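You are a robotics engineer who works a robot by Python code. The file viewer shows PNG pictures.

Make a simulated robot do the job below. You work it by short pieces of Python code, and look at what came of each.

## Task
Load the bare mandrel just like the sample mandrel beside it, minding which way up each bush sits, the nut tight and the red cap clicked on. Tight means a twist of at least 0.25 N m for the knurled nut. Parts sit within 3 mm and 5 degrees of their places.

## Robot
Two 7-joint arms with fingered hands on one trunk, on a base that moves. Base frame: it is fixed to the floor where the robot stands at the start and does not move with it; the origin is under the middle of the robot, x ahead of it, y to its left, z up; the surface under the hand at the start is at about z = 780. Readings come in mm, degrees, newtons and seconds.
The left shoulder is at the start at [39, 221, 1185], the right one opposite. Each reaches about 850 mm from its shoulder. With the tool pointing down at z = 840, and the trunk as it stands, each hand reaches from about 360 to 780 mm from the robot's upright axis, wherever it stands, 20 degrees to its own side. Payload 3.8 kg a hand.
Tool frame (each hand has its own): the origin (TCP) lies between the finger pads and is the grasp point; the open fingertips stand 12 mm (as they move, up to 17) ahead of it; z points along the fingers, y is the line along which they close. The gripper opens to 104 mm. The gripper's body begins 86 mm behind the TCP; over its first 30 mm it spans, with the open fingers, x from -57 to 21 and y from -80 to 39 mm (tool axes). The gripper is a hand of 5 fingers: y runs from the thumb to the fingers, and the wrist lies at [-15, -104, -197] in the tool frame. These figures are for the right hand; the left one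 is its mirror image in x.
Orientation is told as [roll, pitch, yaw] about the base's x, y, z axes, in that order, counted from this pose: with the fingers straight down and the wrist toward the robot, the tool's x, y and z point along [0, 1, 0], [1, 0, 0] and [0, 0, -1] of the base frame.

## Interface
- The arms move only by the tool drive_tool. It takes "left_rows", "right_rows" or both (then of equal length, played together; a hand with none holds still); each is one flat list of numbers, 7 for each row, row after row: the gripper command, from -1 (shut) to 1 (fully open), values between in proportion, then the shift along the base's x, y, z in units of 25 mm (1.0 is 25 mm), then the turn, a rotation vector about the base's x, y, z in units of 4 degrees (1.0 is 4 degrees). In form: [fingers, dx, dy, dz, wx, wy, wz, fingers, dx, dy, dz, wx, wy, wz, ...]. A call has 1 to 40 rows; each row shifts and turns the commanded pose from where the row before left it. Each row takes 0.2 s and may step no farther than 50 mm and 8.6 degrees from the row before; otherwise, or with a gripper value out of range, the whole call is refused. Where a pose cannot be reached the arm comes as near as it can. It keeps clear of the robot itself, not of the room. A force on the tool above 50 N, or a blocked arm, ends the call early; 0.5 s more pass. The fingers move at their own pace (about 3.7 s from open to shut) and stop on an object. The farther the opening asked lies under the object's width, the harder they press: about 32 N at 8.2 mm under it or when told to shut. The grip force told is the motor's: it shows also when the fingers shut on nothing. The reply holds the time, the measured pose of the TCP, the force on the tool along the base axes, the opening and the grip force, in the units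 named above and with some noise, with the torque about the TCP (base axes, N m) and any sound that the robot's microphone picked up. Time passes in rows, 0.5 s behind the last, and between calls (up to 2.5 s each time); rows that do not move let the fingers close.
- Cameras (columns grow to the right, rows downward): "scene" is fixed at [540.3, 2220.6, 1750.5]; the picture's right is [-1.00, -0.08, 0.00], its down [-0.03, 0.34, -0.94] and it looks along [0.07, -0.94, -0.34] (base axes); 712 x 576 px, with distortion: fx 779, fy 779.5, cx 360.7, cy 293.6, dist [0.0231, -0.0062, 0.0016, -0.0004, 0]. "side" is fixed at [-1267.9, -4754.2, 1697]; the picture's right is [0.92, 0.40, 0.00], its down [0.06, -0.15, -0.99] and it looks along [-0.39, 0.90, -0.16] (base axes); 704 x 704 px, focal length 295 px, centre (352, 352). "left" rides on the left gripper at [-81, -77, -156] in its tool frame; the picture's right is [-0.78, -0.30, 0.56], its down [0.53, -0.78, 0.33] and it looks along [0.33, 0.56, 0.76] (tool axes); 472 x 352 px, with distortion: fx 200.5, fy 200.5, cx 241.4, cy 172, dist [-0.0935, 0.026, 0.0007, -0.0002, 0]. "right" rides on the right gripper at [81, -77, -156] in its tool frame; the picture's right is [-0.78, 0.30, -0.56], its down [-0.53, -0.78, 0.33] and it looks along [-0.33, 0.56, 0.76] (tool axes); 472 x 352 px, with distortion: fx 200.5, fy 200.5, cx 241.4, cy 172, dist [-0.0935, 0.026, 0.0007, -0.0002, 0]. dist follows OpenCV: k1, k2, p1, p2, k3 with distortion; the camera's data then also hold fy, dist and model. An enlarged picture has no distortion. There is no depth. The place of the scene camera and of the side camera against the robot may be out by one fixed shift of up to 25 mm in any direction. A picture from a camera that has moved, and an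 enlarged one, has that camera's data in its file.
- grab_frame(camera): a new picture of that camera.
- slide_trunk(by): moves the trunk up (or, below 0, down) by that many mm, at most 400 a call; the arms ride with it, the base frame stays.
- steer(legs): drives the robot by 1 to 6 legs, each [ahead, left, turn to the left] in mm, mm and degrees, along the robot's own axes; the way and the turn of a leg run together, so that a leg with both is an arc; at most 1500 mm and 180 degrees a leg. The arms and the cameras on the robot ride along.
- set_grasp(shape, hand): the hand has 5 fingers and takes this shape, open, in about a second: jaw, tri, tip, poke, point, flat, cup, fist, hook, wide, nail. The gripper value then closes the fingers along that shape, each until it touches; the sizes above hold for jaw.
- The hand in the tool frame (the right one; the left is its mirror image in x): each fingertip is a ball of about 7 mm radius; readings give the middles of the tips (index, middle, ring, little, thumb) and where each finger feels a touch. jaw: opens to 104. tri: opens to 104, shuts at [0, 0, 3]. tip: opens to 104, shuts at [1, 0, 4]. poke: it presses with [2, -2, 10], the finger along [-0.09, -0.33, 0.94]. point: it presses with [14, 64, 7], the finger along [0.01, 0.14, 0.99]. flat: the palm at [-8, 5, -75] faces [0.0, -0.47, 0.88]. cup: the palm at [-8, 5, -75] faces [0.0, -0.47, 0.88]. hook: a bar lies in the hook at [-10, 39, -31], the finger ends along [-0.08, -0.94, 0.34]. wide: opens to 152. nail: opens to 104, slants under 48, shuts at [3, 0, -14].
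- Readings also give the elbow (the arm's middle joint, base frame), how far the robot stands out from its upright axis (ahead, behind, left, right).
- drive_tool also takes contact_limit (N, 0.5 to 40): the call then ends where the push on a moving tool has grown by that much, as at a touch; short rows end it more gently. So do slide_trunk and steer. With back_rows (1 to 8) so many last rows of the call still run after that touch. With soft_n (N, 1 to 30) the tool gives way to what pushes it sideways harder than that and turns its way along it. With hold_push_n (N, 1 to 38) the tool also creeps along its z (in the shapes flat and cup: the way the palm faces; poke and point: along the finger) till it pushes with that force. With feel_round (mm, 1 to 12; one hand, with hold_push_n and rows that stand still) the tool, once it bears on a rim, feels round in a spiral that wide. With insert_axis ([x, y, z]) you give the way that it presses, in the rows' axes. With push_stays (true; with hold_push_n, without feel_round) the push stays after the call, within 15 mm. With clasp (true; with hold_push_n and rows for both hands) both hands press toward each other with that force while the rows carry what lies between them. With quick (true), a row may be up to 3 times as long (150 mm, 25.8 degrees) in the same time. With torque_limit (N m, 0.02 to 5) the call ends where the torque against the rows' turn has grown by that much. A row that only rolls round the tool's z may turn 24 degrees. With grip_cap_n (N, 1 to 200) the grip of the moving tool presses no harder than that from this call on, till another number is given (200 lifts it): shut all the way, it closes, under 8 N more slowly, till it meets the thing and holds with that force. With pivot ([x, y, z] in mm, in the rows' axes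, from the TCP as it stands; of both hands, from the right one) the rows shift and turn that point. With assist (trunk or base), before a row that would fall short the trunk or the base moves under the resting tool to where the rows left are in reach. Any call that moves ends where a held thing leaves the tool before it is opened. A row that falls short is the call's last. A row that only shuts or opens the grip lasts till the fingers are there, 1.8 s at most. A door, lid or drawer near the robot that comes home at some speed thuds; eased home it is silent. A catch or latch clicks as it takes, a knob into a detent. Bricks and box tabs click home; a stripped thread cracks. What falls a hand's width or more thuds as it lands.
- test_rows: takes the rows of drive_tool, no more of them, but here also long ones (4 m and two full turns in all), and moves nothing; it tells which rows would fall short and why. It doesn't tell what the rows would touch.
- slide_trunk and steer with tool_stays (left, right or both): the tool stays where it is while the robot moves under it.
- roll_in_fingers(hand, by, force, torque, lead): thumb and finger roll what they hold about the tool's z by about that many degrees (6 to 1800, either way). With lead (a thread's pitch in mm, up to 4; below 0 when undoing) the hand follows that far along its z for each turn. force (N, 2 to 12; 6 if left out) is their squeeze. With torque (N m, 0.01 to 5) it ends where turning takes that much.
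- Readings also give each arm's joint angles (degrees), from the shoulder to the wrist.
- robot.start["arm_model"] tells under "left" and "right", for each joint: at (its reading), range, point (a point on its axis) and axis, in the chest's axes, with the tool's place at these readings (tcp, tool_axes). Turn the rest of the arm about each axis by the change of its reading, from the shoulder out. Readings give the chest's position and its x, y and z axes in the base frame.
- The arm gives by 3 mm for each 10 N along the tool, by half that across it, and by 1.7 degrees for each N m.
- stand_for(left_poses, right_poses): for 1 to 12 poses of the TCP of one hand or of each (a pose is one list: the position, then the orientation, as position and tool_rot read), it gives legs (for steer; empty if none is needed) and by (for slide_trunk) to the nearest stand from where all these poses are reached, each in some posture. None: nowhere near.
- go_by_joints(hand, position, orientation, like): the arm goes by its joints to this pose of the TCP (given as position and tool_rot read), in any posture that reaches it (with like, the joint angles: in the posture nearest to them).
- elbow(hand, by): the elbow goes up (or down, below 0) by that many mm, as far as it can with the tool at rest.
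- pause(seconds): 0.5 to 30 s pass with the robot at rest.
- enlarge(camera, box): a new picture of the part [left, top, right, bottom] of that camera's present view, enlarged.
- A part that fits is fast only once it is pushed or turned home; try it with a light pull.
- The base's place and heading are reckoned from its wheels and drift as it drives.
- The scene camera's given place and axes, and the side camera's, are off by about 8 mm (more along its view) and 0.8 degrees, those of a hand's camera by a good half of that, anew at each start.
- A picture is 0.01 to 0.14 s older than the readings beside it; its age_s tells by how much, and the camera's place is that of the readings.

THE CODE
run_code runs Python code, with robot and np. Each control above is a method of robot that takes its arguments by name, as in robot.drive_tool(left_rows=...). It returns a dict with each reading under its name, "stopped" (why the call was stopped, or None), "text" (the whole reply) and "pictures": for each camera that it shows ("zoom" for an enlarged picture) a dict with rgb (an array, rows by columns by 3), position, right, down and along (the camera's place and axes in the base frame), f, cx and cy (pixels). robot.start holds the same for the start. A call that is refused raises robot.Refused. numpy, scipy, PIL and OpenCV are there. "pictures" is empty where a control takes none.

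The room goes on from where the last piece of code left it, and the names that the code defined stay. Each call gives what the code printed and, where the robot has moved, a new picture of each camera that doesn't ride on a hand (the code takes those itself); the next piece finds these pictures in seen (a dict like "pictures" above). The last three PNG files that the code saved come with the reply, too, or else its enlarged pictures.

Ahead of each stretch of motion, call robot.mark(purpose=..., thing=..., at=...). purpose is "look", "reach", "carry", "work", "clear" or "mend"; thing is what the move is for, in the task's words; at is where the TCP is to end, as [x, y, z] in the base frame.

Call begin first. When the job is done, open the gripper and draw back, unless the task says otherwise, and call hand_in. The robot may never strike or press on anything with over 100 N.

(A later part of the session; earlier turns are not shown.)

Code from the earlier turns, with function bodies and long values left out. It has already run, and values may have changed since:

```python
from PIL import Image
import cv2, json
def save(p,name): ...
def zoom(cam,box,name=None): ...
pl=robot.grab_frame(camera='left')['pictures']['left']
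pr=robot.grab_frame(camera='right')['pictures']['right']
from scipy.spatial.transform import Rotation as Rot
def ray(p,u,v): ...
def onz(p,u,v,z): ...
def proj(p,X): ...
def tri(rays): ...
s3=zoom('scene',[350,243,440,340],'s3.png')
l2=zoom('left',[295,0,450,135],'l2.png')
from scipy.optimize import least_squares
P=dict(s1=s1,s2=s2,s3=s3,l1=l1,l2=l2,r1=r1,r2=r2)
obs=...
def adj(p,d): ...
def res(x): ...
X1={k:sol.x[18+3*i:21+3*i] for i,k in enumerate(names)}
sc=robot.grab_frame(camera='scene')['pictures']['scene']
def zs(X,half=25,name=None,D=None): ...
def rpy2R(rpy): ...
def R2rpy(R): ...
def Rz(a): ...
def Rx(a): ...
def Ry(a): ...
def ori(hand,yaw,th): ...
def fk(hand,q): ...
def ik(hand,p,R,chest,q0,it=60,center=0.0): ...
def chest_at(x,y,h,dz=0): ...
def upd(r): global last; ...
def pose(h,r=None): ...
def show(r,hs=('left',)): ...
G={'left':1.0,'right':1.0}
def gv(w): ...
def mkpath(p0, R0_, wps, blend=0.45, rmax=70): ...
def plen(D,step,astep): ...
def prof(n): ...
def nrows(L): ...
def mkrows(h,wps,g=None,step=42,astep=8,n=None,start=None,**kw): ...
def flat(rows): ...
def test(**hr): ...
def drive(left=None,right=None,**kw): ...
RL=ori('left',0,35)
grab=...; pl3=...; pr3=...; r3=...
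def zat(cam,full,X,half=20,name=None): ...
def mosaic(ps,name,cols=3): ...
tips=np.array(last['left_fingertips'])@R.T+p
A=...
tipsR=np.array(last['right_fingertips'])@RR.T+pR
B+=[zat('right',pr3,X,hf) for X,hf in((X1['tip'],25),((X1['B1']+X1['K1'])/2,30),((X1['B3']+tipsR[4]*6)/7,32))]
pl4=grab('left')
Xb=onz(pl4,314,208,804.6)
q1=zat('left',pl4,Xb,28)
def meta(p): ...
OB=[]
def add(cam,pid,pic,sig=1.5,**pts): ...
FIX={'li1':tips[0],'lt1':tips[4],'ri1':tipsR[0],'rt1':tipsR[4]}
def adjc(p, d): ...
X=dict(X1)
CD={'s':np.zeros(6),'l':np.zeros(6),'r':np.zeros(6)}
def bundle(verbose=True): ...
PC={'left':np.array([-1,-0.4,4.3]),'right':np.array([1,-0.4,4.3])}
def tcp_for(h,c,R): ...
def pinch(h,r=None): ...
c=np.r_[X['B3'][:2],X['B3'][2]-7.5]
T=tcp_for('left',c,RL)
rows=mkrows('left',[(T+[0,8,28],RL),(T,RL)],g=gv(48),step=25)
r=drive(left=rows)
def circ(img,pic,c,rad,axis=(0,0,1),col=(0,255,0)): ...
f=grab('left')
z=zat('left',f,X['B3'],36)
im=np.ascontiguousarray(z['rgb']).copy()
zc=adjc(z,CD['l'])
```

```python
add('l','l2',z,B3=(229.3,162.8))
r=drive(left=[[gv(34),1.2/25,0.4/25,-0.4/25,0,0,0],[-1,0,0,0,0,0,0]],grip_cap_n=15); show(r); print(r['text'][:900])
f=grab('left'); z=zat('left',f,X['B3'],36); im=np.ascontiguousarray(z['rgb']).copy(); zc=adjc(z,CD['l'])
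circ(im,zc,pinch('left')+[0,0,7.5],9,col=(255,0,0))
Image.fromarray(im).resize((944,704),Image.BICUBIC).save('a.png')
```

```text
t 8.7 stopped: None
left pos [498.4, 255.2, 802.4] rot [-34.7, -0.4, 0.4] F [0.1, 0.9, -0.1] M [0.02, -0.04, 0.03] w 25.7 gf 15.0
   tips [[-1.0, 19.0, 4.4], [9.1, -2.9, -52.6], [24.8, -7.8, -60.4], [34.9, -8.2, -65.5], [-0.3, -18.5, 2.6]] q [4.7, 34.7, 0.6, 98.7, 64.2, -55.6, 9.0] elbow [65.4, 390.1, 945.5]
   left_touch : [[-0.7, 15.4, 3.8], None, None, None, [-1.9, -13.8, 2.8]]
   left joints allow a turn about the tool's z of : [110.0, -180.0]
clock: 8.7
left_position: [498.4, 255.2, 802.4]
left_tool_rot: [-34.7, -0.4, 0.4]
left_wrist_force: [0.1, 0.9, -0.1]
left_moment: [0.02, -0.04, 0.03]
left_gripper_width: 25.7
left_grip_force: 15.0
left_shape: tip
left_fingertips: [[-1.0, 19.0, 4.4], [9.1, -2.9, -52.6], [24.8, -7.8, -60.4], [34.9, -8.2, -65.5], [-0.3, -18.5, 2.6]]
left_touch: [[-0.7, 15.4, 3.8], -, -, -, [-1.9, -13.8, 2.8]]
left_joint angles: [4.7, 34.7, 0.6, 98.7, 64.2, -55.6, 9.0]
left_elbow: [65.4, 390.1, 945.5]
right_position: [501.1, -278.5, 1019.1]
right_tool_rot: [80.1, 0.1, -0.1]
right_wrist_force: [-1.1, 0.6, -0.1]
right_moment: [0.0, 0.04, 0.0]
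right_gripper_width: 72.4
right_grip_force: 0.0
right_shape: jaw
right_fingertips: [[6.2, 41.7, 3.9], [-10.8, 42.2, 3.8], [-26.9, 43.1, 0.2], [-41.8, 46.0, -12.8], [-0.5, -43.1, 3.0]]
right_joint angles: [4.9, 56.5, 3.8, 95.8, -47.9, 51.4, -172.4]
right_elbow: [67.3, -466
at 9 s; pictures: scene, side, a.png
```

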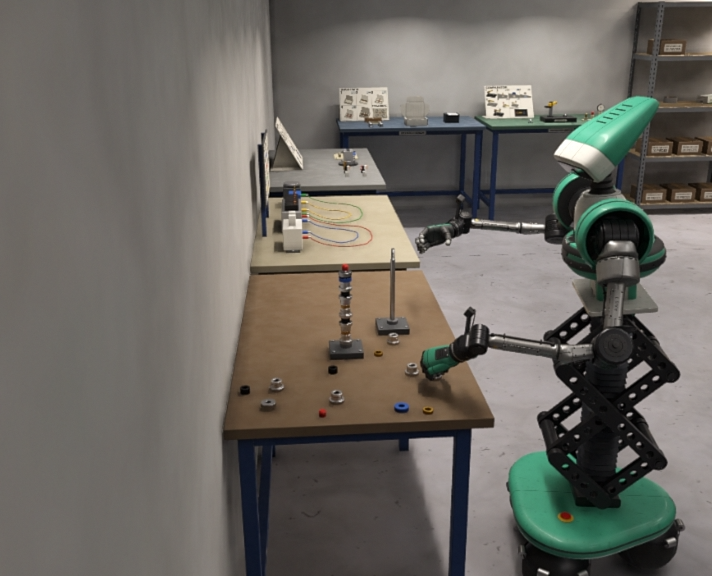

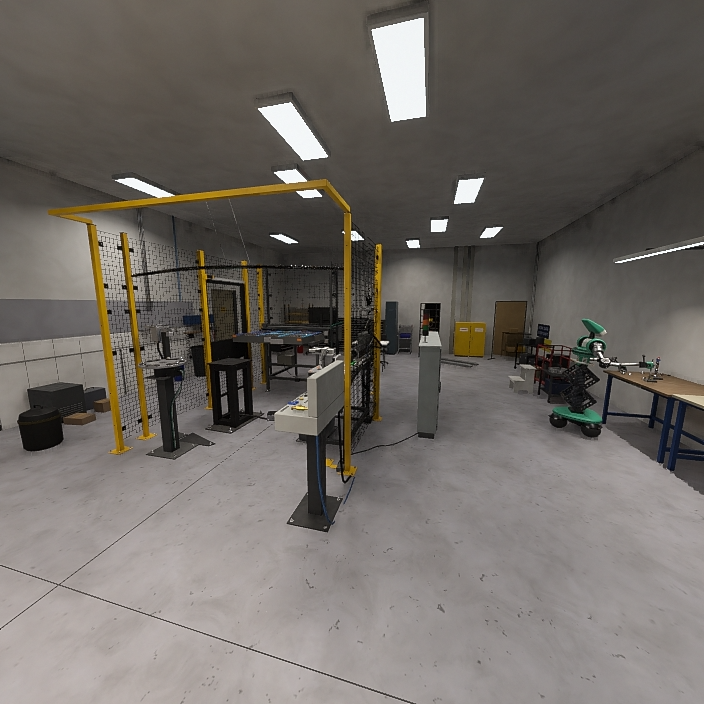

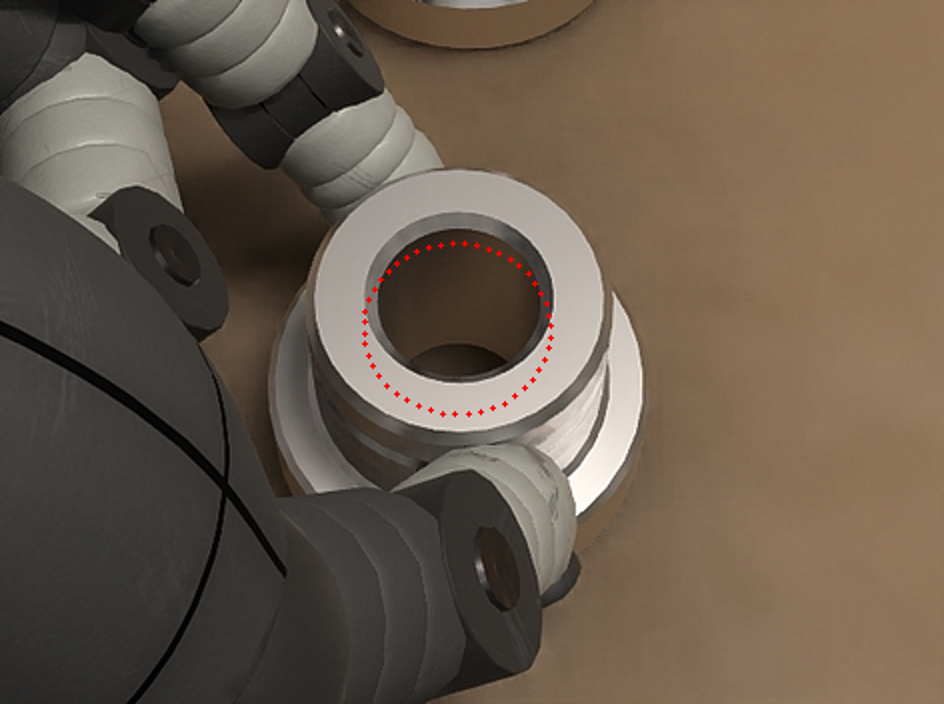

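```python
def intool(pic,h,r):
    p,R=pose(h,r); return R.T@(pic['position']-p), R.T@np.array([pic['right'],pic['down'],pic['along']]).T
np.set_printoptions(precision=4)
for pic,h,rr_ in((pl,'left',robot.start),(pl3,'left',r3),(f,'left',r),(z,'left',r),(pr,'right',robot.start),(pr3,'right',r3)):
    a,b=intool(pic,h,rr_); print(a,b.T.ravel())
g=robot.grab_frame(camera='left'); print(g['text'],g['taken']); print(meta(g['pictures']['left'])); print(meta(f)); print(meta(z))
np.set_printoptions(precision=2)
```

```text
[ -82.2  -76.6 -157.5] [-0.775  -0.2968  0.5579  0.5355 -0.7773  0.3304  0.3356  0.5547  0.7614]
[ -82.6578  -78.1839 -155.0598] [-0.7746 -0.2959  0.5589  0.536  -0.7764  0.3319  0.3356  0.5566  0.76  ]
[ -81.8523  -76.3307 -156.2261] [-0.7765 -0.2967  0.5559  0.5344 -0.7775  0.3315  0.3339  0.5545  0.7623]
[ -81.8523  -76.3307 -156.2261] [-0.7765 -0.2967  0.5559  0.5344 -0.7775  0.3315  0.3339  0.5545  0.7623]
[  81.436   -77.5847 -156.6356] [-0.7771  0.2975 -0.5546 -0.5343 -0.7774  0.3317 -0.3325  0.5541  0.7632]
[  81.4461  -78.9298 -154.5699] [-0.7746  0.2962 -0.5588 -0.5357 -0.7771  0.3306 -0.3363  0.5553  0.7606]
taken 
{'position': array([420.7, 276.3, 976.9]), 'right': array([-0.2899, -0.9569, -0.0171]), 'down': array([-0.7752,  0.2452, -0.5822]), 'along': array([ 0.5613, -0.1555, -0.8129]), 'f': 200.5, 'cx': 241.4, 'cy': 172.0, 'fy': 200.5, 'dist': array([-0.0935,  0.026 ,  0.0007, -0.0002,  0.    ]), 'model': 'radial', 'age_s': 0.028}
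{'position': array([420.7, 276.3, 976.9]), 'right': array([-0.2899, -0.9569, -0.0171]), 'down': array([-0.7752,  0.2452, -0.5822]), 'along': array([ 0.5613, -0.1555, -0.8129]), 'f': 200.5, 'cx': 241.4, 'cy': 172.0, 'fy': 200.5, 'dist': array([-0.0935,  0.026 ,  0.0007, -0.0002,  0.    ]), 'model': 'radial', 'age_s': 0.028}
{'position': array([420.7, 276.3, 976.9]), 'right': array([-0.2899, -0.9569, -0.0171]), 'down': array([-0.7752,  0.2452, -0.5822]), 'along': array([ 0.5613, -0.1555, -0.8129]), 'f': 959.4, 'cx': 205.8, 'cy': 4.8, 'age_s': 0.028}
at 9 s; pictures: none, as the robot has not moved
```

```python
PC={'left':np.array([-0.9,0.3,3.6]),'right':np.array([0.9,0.3,3.6])}
def _o(M):
    U,_,V=np.linalg.svd(M); return U@V
CT={'left':(np.array([-81.4,-77.2,-156.1]),_o(np.array([[-0.7757,-0.2967,0.557],[0.535,-0.7772,0.3312],[0.3347,0.555,0.7616]]).T)),
    'right':(np.array([81.4,-77.2,-156.1]),_o(np.array([[-0.7757,0.2967,-0.557],[-0.535,-0.7772,0.3312],[-0.3347,0.555,0.7616]]).T))}
def fix(pic,h,pr_=None,corr=True):
    p,R=pr_ or pose(h); q=dict(pic); q['position']=p+R@CT[h][0]; M=R@CT[h][1]
    q['right'],q['down'],q['along']=M.T
    return adjc(q,CD[h[0]]) if corr else q
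def look(h,Xc,half):
    f=fix(grab(h),h); return fix(zat(h,f,Xc,half),h)
def lookS(Xc,half=14): 
    return adjc(zat('scene',adjc(sc,CD['s']),Xc,half),CD['s'])
def img(p): return np.ascontiguousarray(p['rgb']).astype(np.uint8).copy()
def save2(im,name,k=2): Image.fromarray(im).resize((im.shape[1]*k,im.shape[0]*k),Image.BICUBIC).save(name)
M=X['tip'].copy()
T=tcp_for('left',M+[0,0,32],RL); p,_=pose('left')
robot.mark(purpose='carry',thing='first bush, flange down',at=tcp_for('left',np.r_[M[:2],834],RL).tolist())
rows=mkrows('left',[(p+[0,0,90],RL),(T+[-25,70,25],RL),(T,RL)],step=38)
r=drive(left=rows); show(r); print(T)
zl=look('left',M+[0,0,25],45); zr=look('right',M+[0,0,15],28); zsn=lookS(M+[0,0,10],16)
a=img(zl); circ(a,zl,M,5); circ(a,zl,pinch('left')+[0,0,7.5],9,col=(255,0,0)); circ(a,zl,X['collar'],17,col=(0,255,255)); save2(a,'a.png')
b=img(zr); circ(b,zr,M,5); circ(b,zr,pinch('left')+[0,0,7.5],15,col=(255,0,0)); save2(b,'b.png')
c=img(zsn); circ(c,zsn,M,5); circ(c,zsn,pinch('left')-[0,0,19.5],20,col=(255,0,0)); save2(c,'c.png',1)
```

```text
t 12.5 stopped: None
left pos [634.5, -93.6, 1086.0] rot [-35.2, 0.3, -0.2] F [0.6, -0.5, -1.1] M [0.0, 0.04, 0.02] w 24.9 gf 15.0
   tips [[-1.0, 19.0, 4.4], [7.9, -2.3, -59.7], [25.6, -3.6, -66.1], [37.1, -5.2, -71.4], [-0.3, -18.5, 2.6]] q [72.6, 6.1, -43.8, 74.4, 43.0, -71.9, 58.5] elbow [318.1, 236.0, 1091.7]
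   left_touch : [[0.0, 15.2, 3.8], None, None, None, [-0.6, -14.5, 3.2]]
   left joints allow a turn about the tool's z of : [80.0, -70.0]
[ 633.98  -94.01 1085.57]
at 13 s; pictures: scene, side, a.png, b.png, c.png
```

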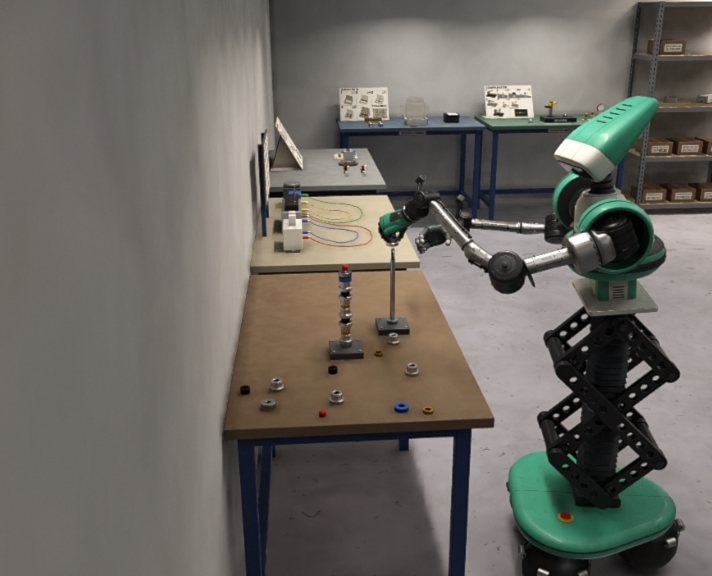

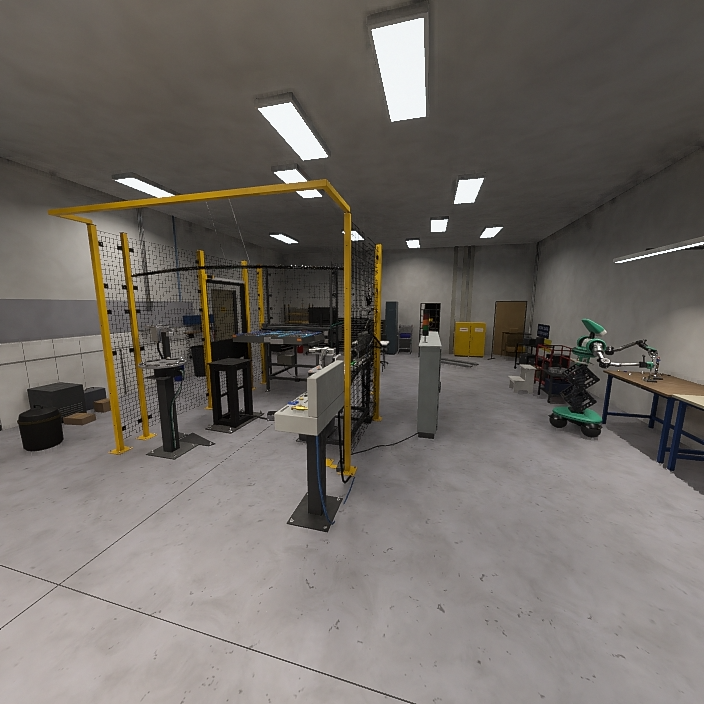

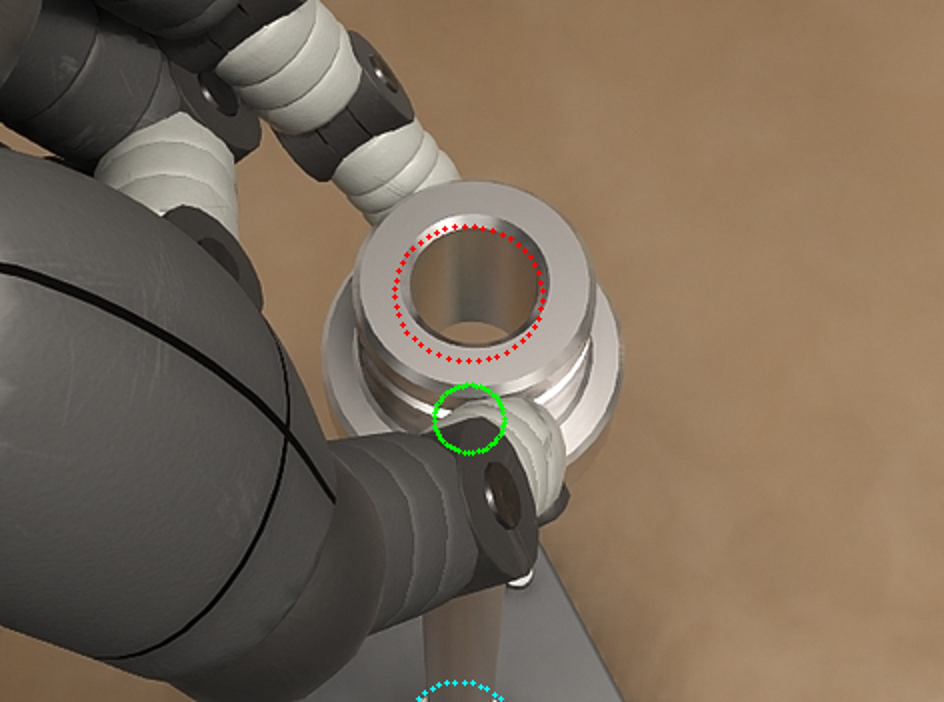

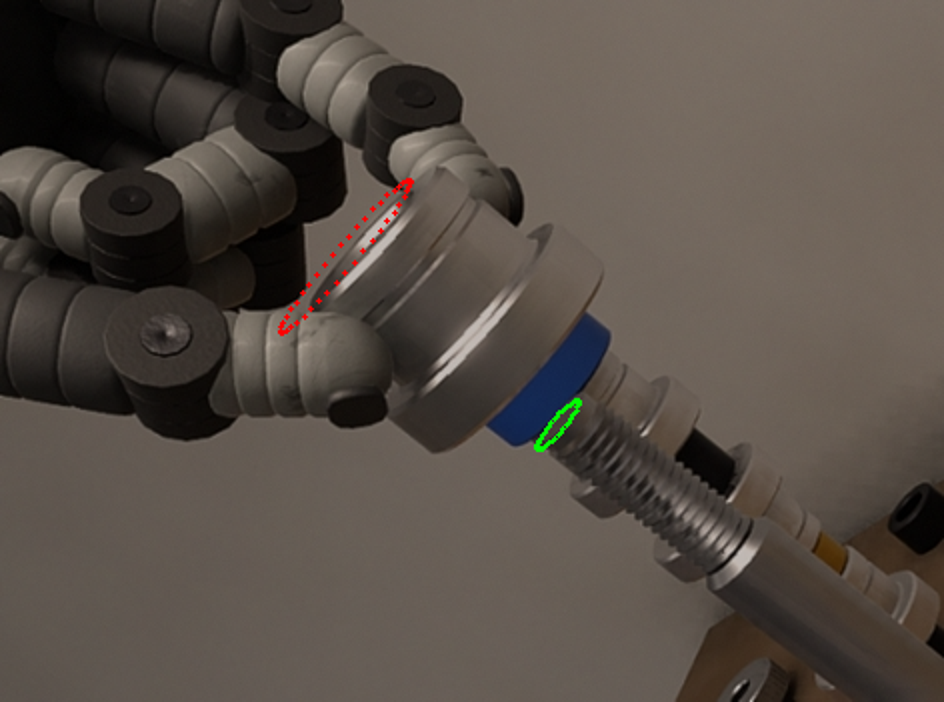

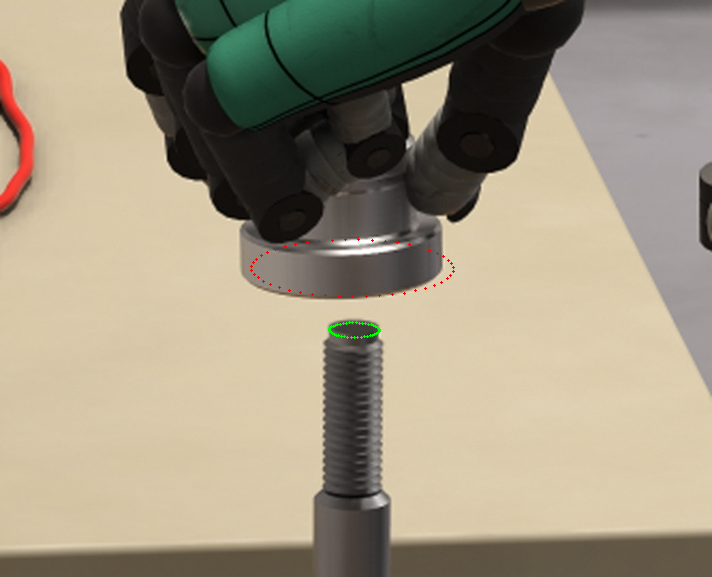

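```python
def line(h,wps,step=5,g=None,R=None,astep=4):
    # straight pieces at even pace; the turn to R is made along the first piece
    p,R0_=pose(h); rows=[]
    for j,w in enumerate(wps):
        d=np.array(w,float)-p; rv=np.degrees(Rot.from_matrix(R@R0_.T).as_rotvec()) if (R is not None and j==0) else np.zeros(3)
        n=max(1,int(np.ceil(max(np.linalg.norm(d)/step,np.linalg.norm(rv)/astep)-1e-6)))
        rows+=[[G[h] if g is None else g,*(d/n/25),*(rv/n/4)]]*n; p=np.array(w,float)
    return np.array(rows)
p,R=pose('left'); a=p+[-3.2,1.6,-8]
r=drive(left=line('left',[a,a+[0,0,-62]],R=Ry(-1.3)@R),contact_limit=5); show(r)
def views(h,Xc,hl=45,ho=34,hs=20):
    o='right' if h=='left' else 'left'
    z1_=look(h,Xc,hl); z2_=look(o,Xc,ho); z3_=lookS(Xc,hs)
    im=np.zeros((704,472+712,3),np.uint8)
    im[:351,:472]=img(z1_)[:351,:472]; im[352:703,:472]=img(z2_)[:351,:472]; im[:576,472:]=img(z3_)[:576,:712]
    Image.fromarray(im).save('v.png'); return z1_,z2_,z3_
V=views('left',pinch('left'))
```

```text
t 16.2 stopped: None
left pos [631.9, -92.2, 1015.3] rot [-35.1, -1.2, -0.1] F [0.0, 0.8, -1.4] M [0.06, -0.01, -0.01] w 25.0 gf 15.1
   tips [[-0.5, 19.2, 4.3], [7.9, -2.3, -59.7], [25.6, -3.6, -66.1], [37.1, -5.2, -71.4], [-0.9, -19.9, 3.1]] q [64.1, 8.5, -46.0, 77.7, 38.6, -64.9, 58.4] elbow [300.5, 244.9, 1045.7]
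   left_touch : [[-2.2, 14.8, 3.9], None, None, None, [-1.4, -14.2, 3.4]]
   left joints allow a turn about the tool's z of : [90.0, -70.0]
at 16 s; pictures: scene, side, v.png
```

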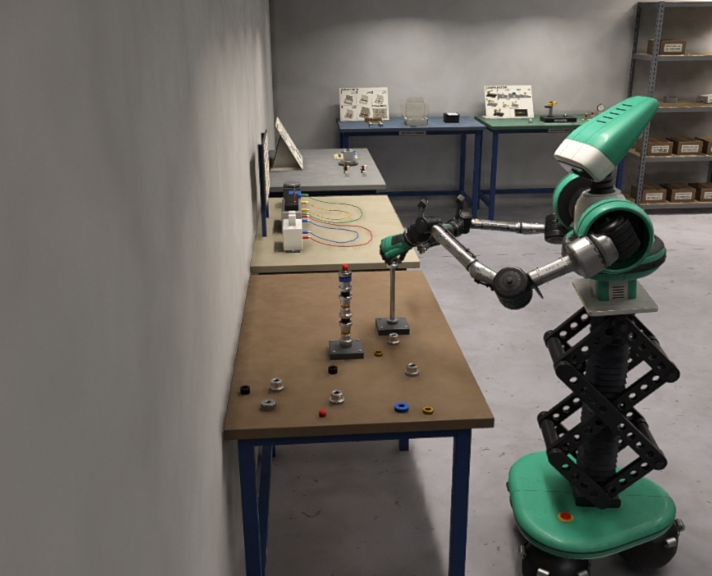

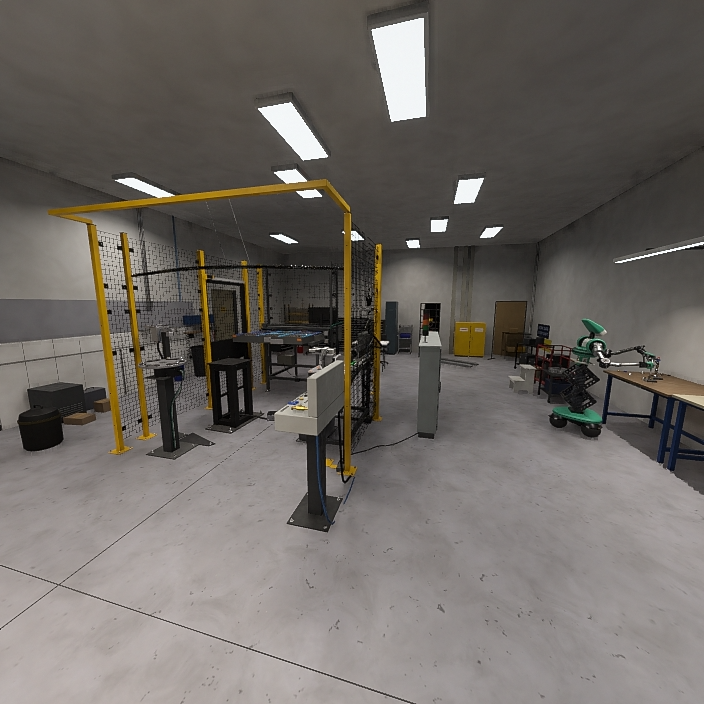

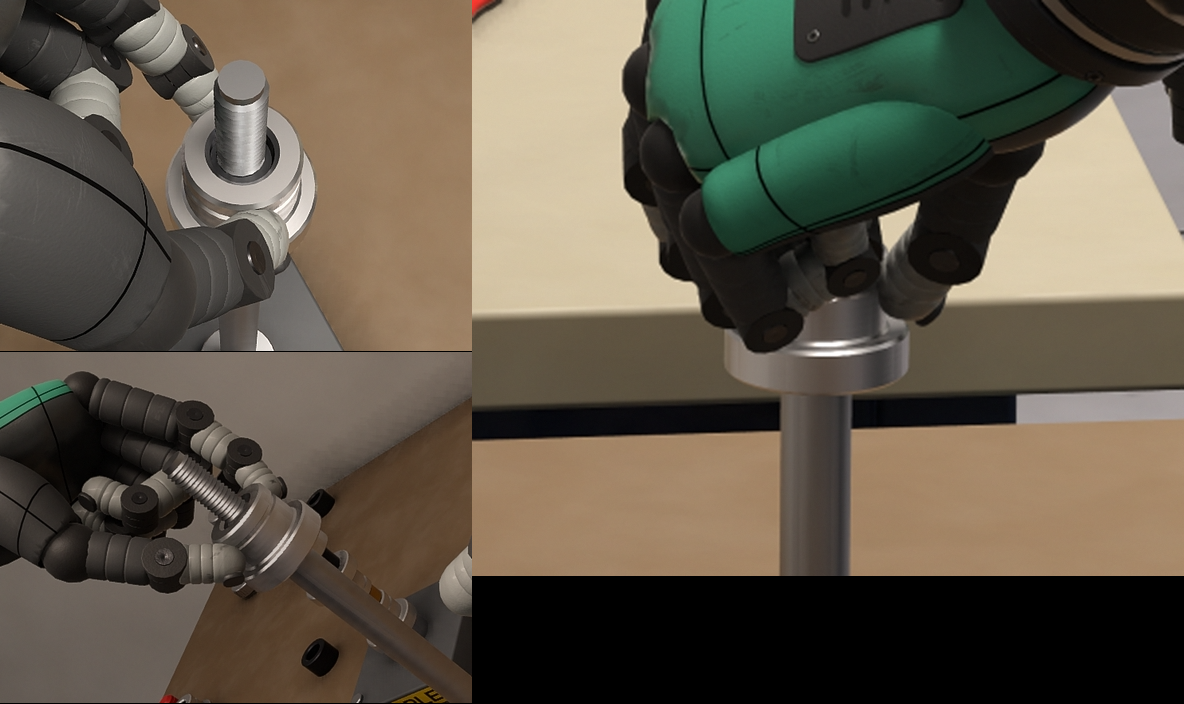

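```python
def rawfix(pic,h): return fix(pic,h,corr=False)
add('l','l4',rawfix(V[0],'left'),tip=(240,80))
TL=pose('left')[0].copy(); print('tip via left', onz(V[0],240,80,1051.1), 'pinch',pinch('left'))
p,R=pose('left')
r=drive(left=mkrows('left',[(np.r_[p[:2],845],R)],step=16)); show(r)
p,R=pose('left')
r=drive(left=line('left',[p-[0,0,14]],step=2.5),contact_limit=3); show(r)
V=views('left',pinch('left'))
```

```text
tip via left [ 633.99  -96.47 1051.1 ] pinch [ 632.25  -95.01 1012.88]
t 19.1 stopped: None
left pos [631.6, -91.6, 846.1] rot [-35.2, -1.1, 0.0] F [1.8, 2.0, 0.3] M [-0.02, -0.01, 0.0] w 24.4 gf 15.2
   tips [[-0.5, 19.2, 4.3], [7.9, -2.3, -59.7], [25.6, -3.6, -66.1], [37.1, -5.2, -71.4], [-0.9, -19.9, 3.1]] q [51.9, 7.3, -50.8, 66.1, 33.6, -44.2, 54.1] elbow [263.2, 234.7, 995.4]
   left_touch : [[-1.7, 15.4, 3.8], None, None, None, [-1.9, -14.0, 3.4]]
   left joints allow a turn about the tool's z of : [20.0, -70.0]
t 20.9 stopped: stopped in row 6 (left hand): the force on the tool changed by as much as was asked; the commanded pose now lies on the row's line, as far along as the tool got
left pos [631.7, -91.4, 837.6] rot [-35.2, -1.1, 0.0] F [-0.2, 1.4, -0.6] M [0.01, -0.01, 0.04] w 24.5 gf 15.2
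   tips [[-0.5, 19.2, 4.3], [7.9, -2.3, -59.7], [25.6, -3.6, -66.1], [37.1, -5.2, -71.4], [-0.9, -19.9, 3.1]] q [51.5, 6.9, -50.8, 64.7, 33.7, -43.0, 53.4] elbow [263.7, 232.9, 992.5]
   left_touch : [[-1.7, 15.3, 4.1], None, None, None, [-2.4, -14.2, 3.2]]
   left joints allow a turn about the tool's z of : [20.0, -70.0]
   stopped in row 6 (left hand) : the force on the tool changed by as much as was asked; the commanded pose now lies on the row's line, as far along as the tool got
at 21 s; pictures: scene, side, v.png
```

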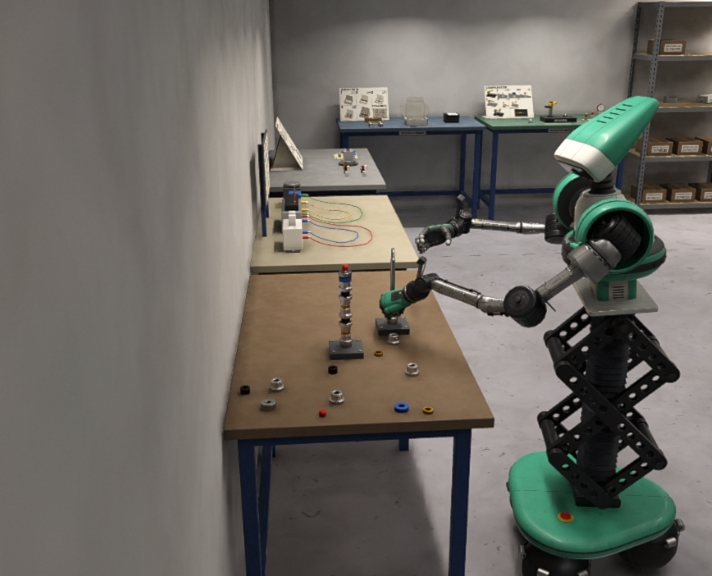

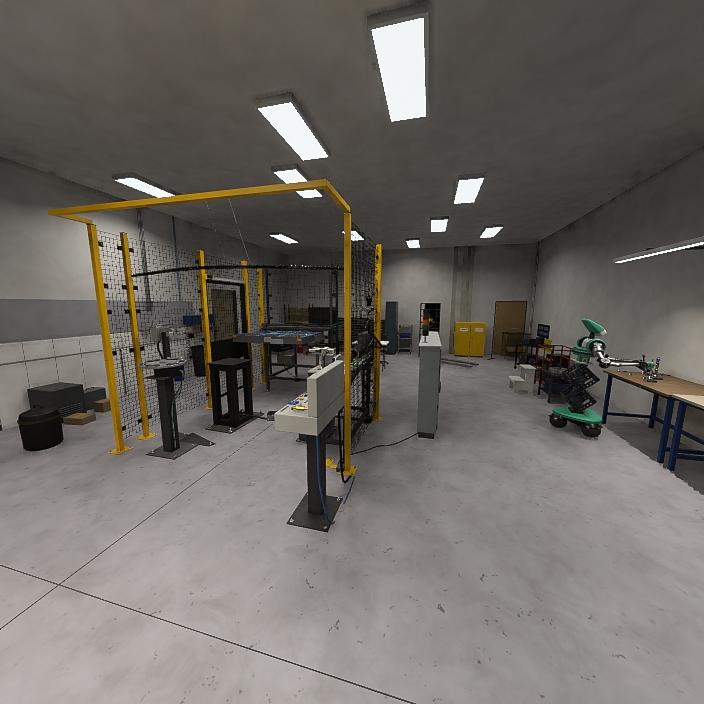

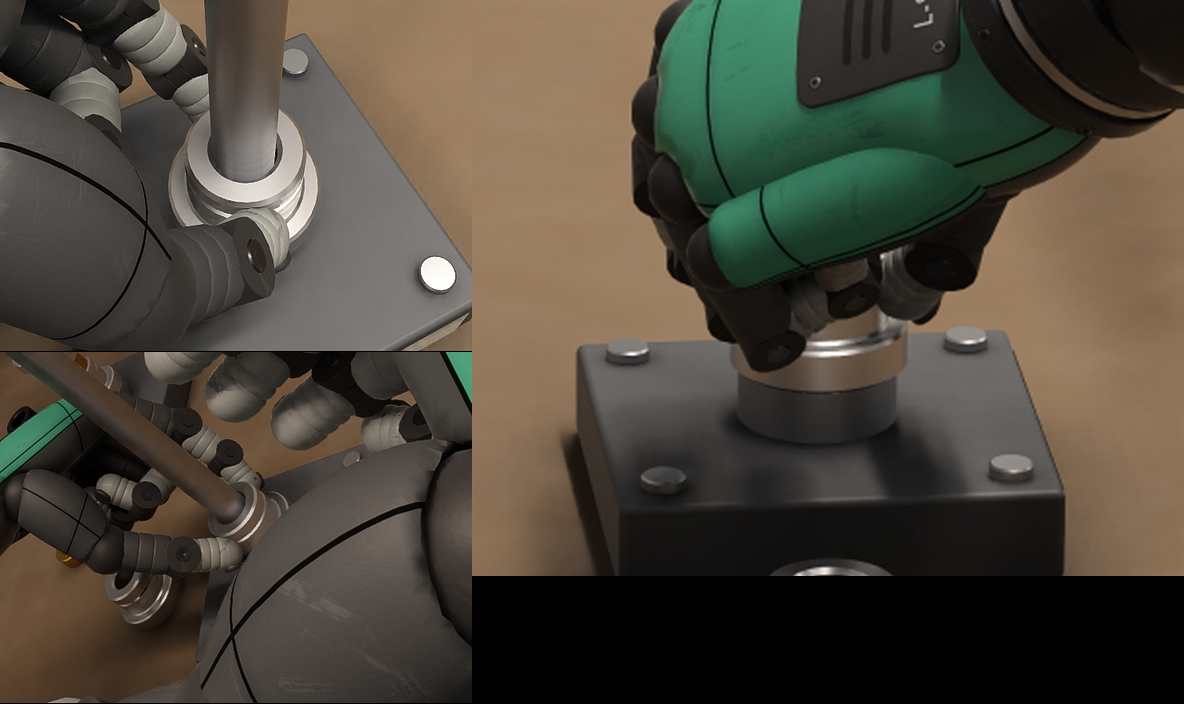

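```python
add('l','l5',rawfix(V[0],'left'),scrC=(438,274))
ZT=780.3
p,R=pose('left')
robot.mark(purpose='clear',thing='first bush',at=(p+[0,50,15]).tolist())
r=drive(left=[[gv(44),0,0,0,0,0,0]]); print(r['left_gripper_width'],[ (k,r[k]) for k in r if 'sound' in k or 'touch' in k])
Rg=ori('left',35,35); T=tcp_for('left',np.r_[X['G1'][:2],ZT+17],Rg)
robot.mark(purpose='reach',thing='gold spacer',at=(T-[0,0,10]).tolist())
rows=mkrows('left',[(p+[0,70,22],R),(T+[-5,-10,55],Rg),(T,Rg)],step=30)
print(test(left=rows))
r=drive(left=rows); show(r); print(T)
def pick_view(h,k,rads,half=36):
    z=look(h,X[k],half); a=img(z)
    for rd in rads: circ(a,z,X[k],rd)
    save2(a,'a.png'); print('pred px*2',proj(z,X[k])*2+0.5); return z
z=pick_view('left','G1',(9,13))
```

```text
44.6 []
every row is in reach
left fingertips at the last pose, as now bent (base frame): [[690.0, 124.0, 797.0], [642.0, 135.0, 835.0], [629.0, 149.0, 832.0], [621.0, 160.0, 831.0], [641.0, 91.0, 798.0]]
t 25.1 stopped: None
left pos [665.7, 109.6, 799.0] rot [-35.3, -0.1, 34.8] F [0.6, -0.6, 0.2] M [-0.02, -0.01, -0.03] w 44.6 gf 0.1
   tips [[-0.2, 28.6, 3.7], [7.8, -3.5, -46.8], [25.3, -7.0, -54.3], [36.0, -7.8, -61.7], [-0.2, -29.7, 3.5]] q [38.7, 19.0, -38.3, 75.5, 7.2, -49.8, 85.5] elbow [213.6, 299.9, 961.1]
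   left joints allow a turn about the tool's z of : [100.0, -80.0]
[664.93 109.22 799.73]
pred px*2 [472.39 348.18]
at 25 s; pictures: scene, side, a.png
```

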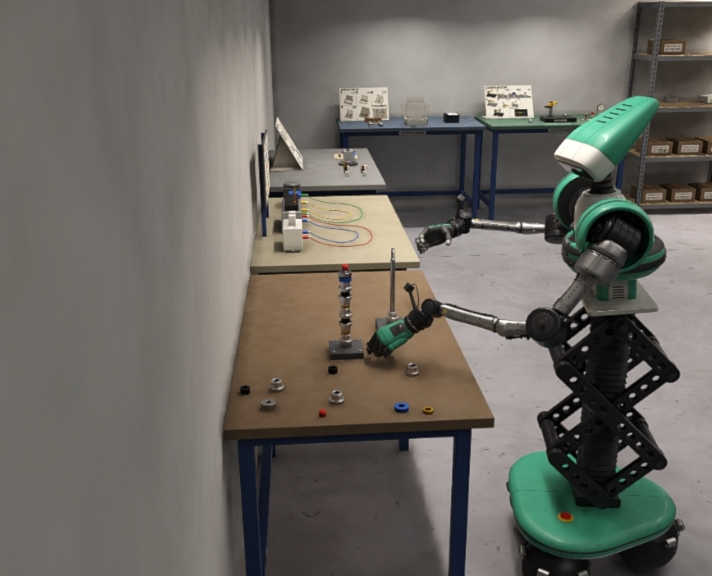

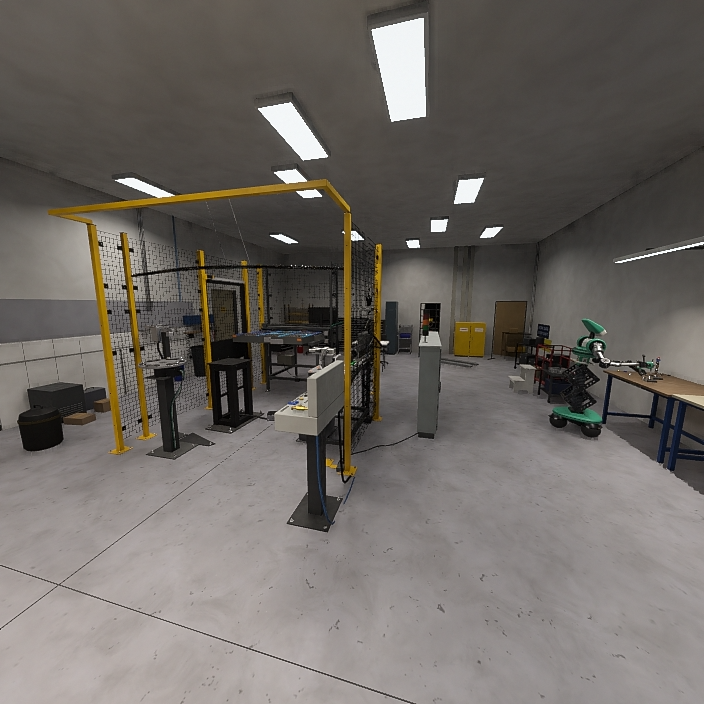

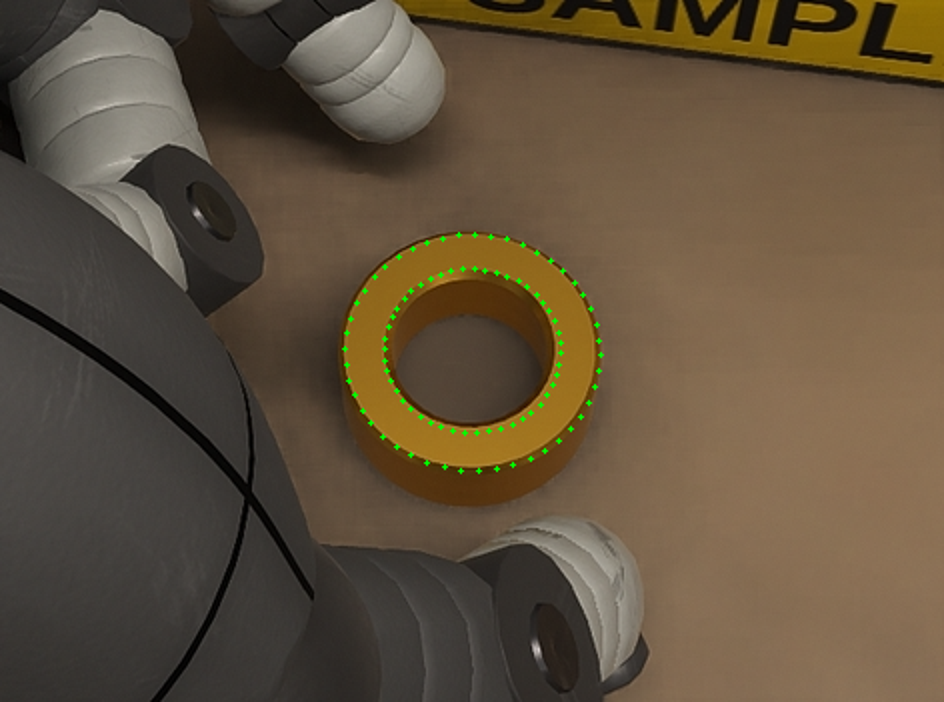

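```python
p,R=pose('left'); d=np.r_[(X['G1']-pinch('left'))[:2],0]; print(d)
r=drive(left=line('left',[p+d-[0,0,5],p+d-[0,0,13]],step=2.5,g=gv(38)),contact_limit=2.5); show(r); print(pinch('left'))
zl=look('left',pinch('left'),36); zsn=lookS(X['G1'],14); zr=look('right',X['G1'],16)
mosaic([zl,zr],'a.png',2); save(zsn,'b.png')
```

```text
[-0.78 -0.36  0.  ]
t 26.9 stopped: stopped in row 7 (left hand): the force on the tool changed by as much as was asked; the commanded pose now lies on the row's line, as far along as the tool got
left pos [664.0, 109.3, 791.5] rot [-35.2, 0.2, 34.9] F [-0.7, -1.3, 1.4] M [-0.03, 0.03, -0.02] w 38.5 gf 0.1
   tips [[0.3, 26.3, 4.0], [10.0, -4.0, -47.1], [25.3, -7.0, -54.3], [35.7, -7.9, -61.3], [-1.2, -27.5, 2.5]] q [38.3, 18.7, -38.3, 74.7, 6.6, -48.9, 85.6] elbow [208.5, 297.0, 957.9]
   left_touch : [None, None, None, None, [4.8, -29.6, 12.3]]
   left joints allow a turn about the tool's z of : [100.0, -80.0]
   stopped in row 7 (left hand) : the force on the tool changed by as much as was asked; the commanded pose now lies on the row's line, as far along as the tool got
[665.85 107.16 789.08]
at 27 s; pictures: scene, side, a.png, b.png
```

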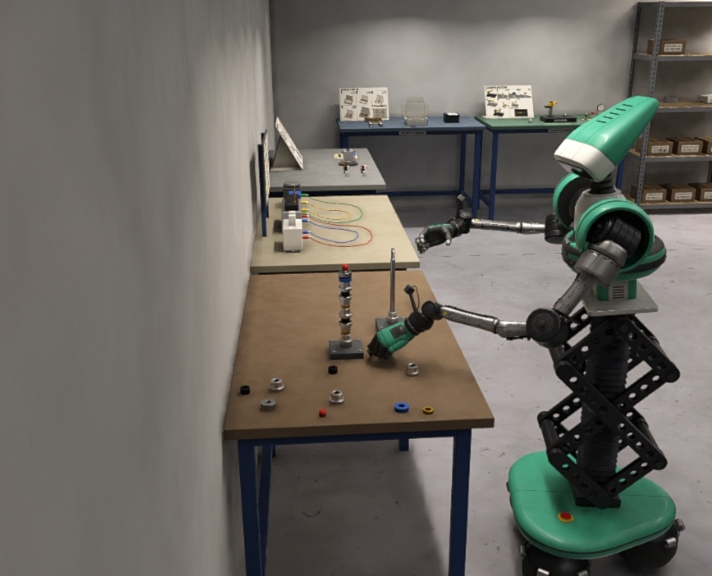

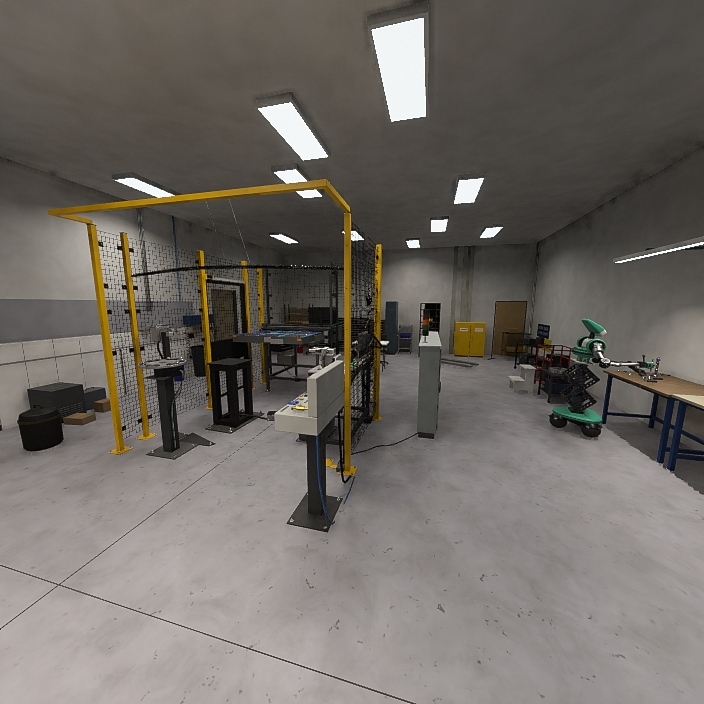

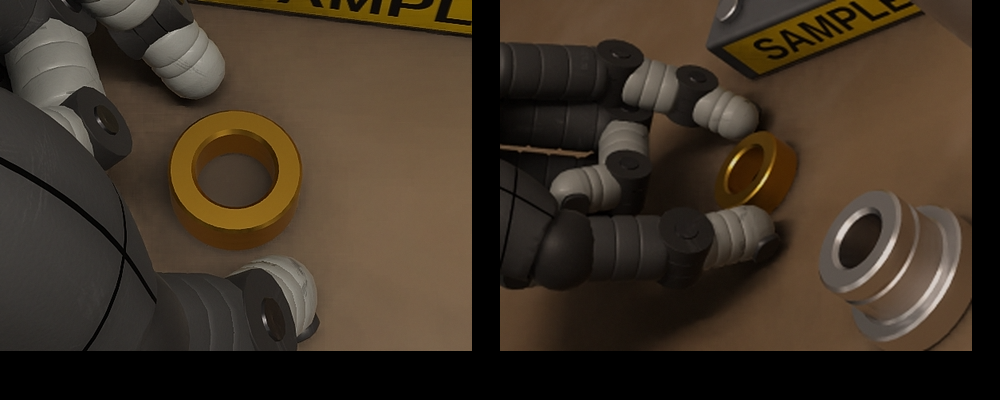

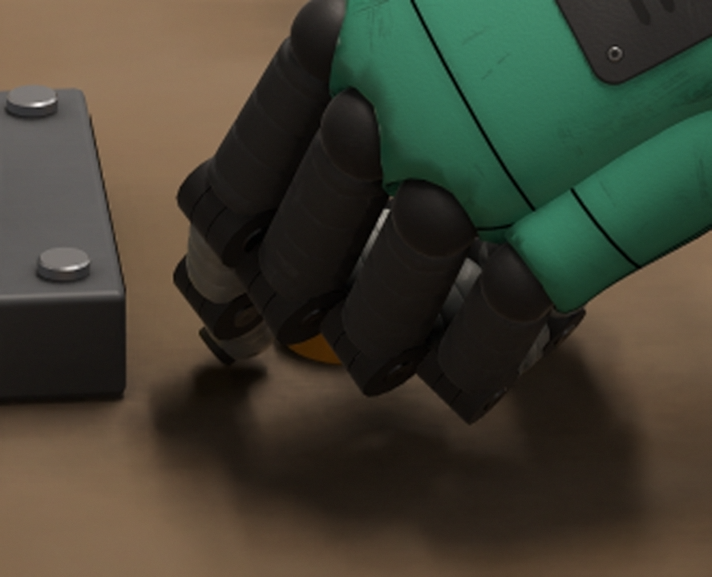

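```python
r=drive(left=[[-1,0.6/25,0,-1.0/25,0,0,0],[-1,0,0,0,0,0,0]],grip_cap_n=8); show(r); print(pinch('left'))
zl=look('left',pinch('left'),36); zsn=lookS(X['G1'],14); zr=look('right',X['G1'],10)
mosaic([zl,zr],'a.png',2)
```

```text
t 27.8 stopped: None
left pos [664.1, 109.3, 791.8] rot [-35.4, 0.0, 34.9] F [0.0, -0.7, 2.6] M [0.0, 0.02, 0.05] w 19.9 gf 6.8
   tips [[0.3, 17.9, 3.1], [10.0, -4.0, -47.1], [25.3, -7.0, -54.3], [35.7, -7.9, -61.3], [-1.5, -21.0, 3.5]] q [38.3, 18.6, -38.3, 74.7, 6.5, -48.8, 85.7] elbow [208.5, 297.0, 957.9]
   left_touch : [[2.6, 14.8, 6.9], None, None, None, [2.0, -18.5, 8.0]]
   left joints allow a turn about the tool's z of : [100.0, -80.0]
[665.96 107.16 789.39]
at 28 s; pictures: scene, side, a.png
```

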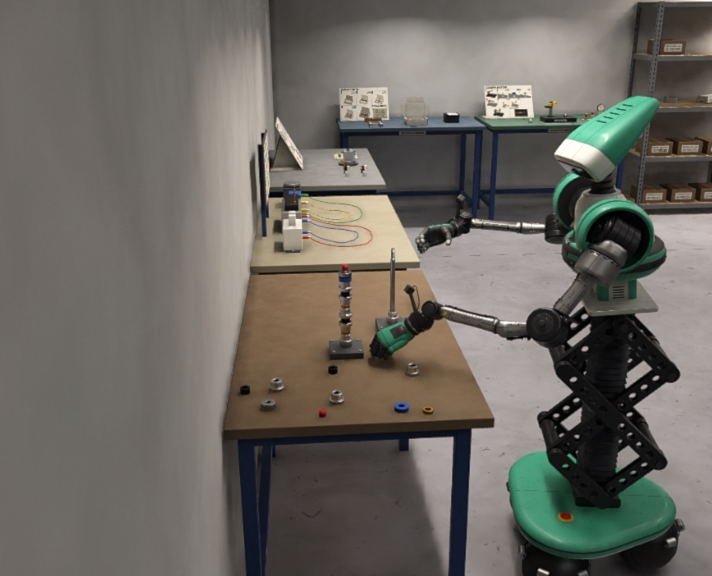

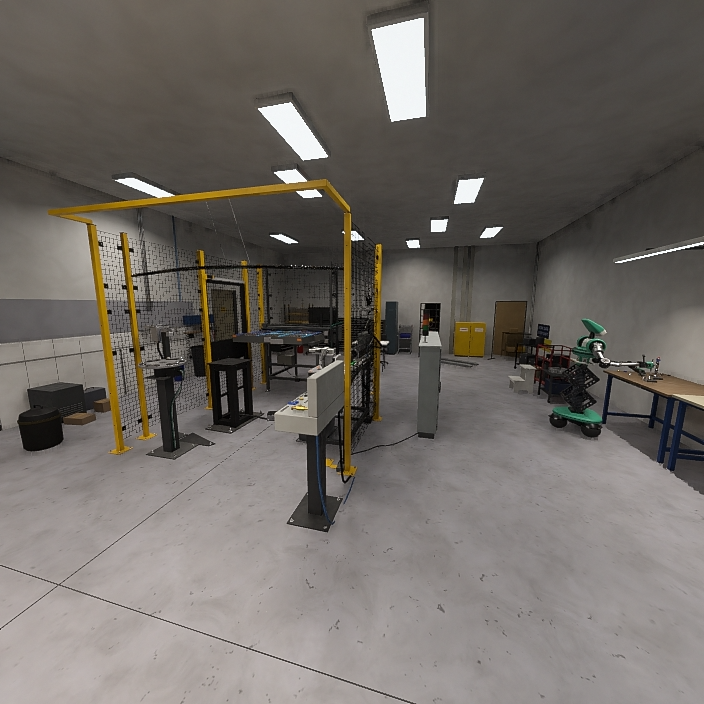

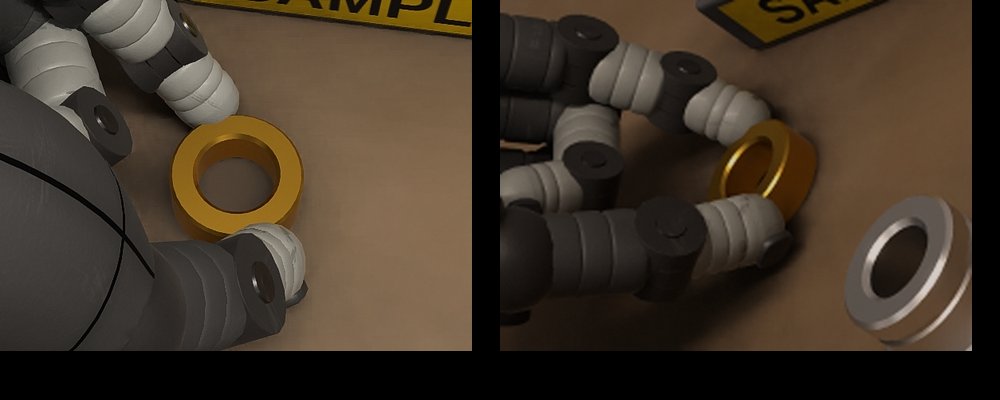

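```python
robot.mark(purpose='carry',thing='gold spacer',at=[632,-92,853])
p,R=pose('left')
r=drive(left=line('left',[p+[0,0,16]],step=8)); show(r); print(pinch('left'))
zl=look('left',pinch('left'),36); zr=look('right',pinch('left'),10)
mosaic([zl,zr],'a.png',2)
```

```text
t 28.7 stopped: None
left pos [664.4, 110.2, 806.7] rot [-35.3, 0.0, 35.1] F [-0.8, -0.9, -0.4] M [0.03, 0.0, -0.04] w 19.1 gf 3.8
   tips [[-0.9, 16.9, 5.3], [8.0, -2.3, -55.6], [25.3, -7.5, -62.3], [36.0, -7.5, -68.6], [-0.3, -19.7, 2.3]] q [38.6, 19.2, -37.7, 76.8, 7.4, -51.1, 85.0] elbow [210.8, 300.3, 956.9]
   left_touch : [[-1.5, 11.7, 5.0], None, None, None, [-0.1, -14.1, 3.3]]
   left joints allow a turn about the tool's z of : [50.0, -80.0]
[666.26 108.07 804.28]
at 29 s; pictures: scene, side, a.png
```

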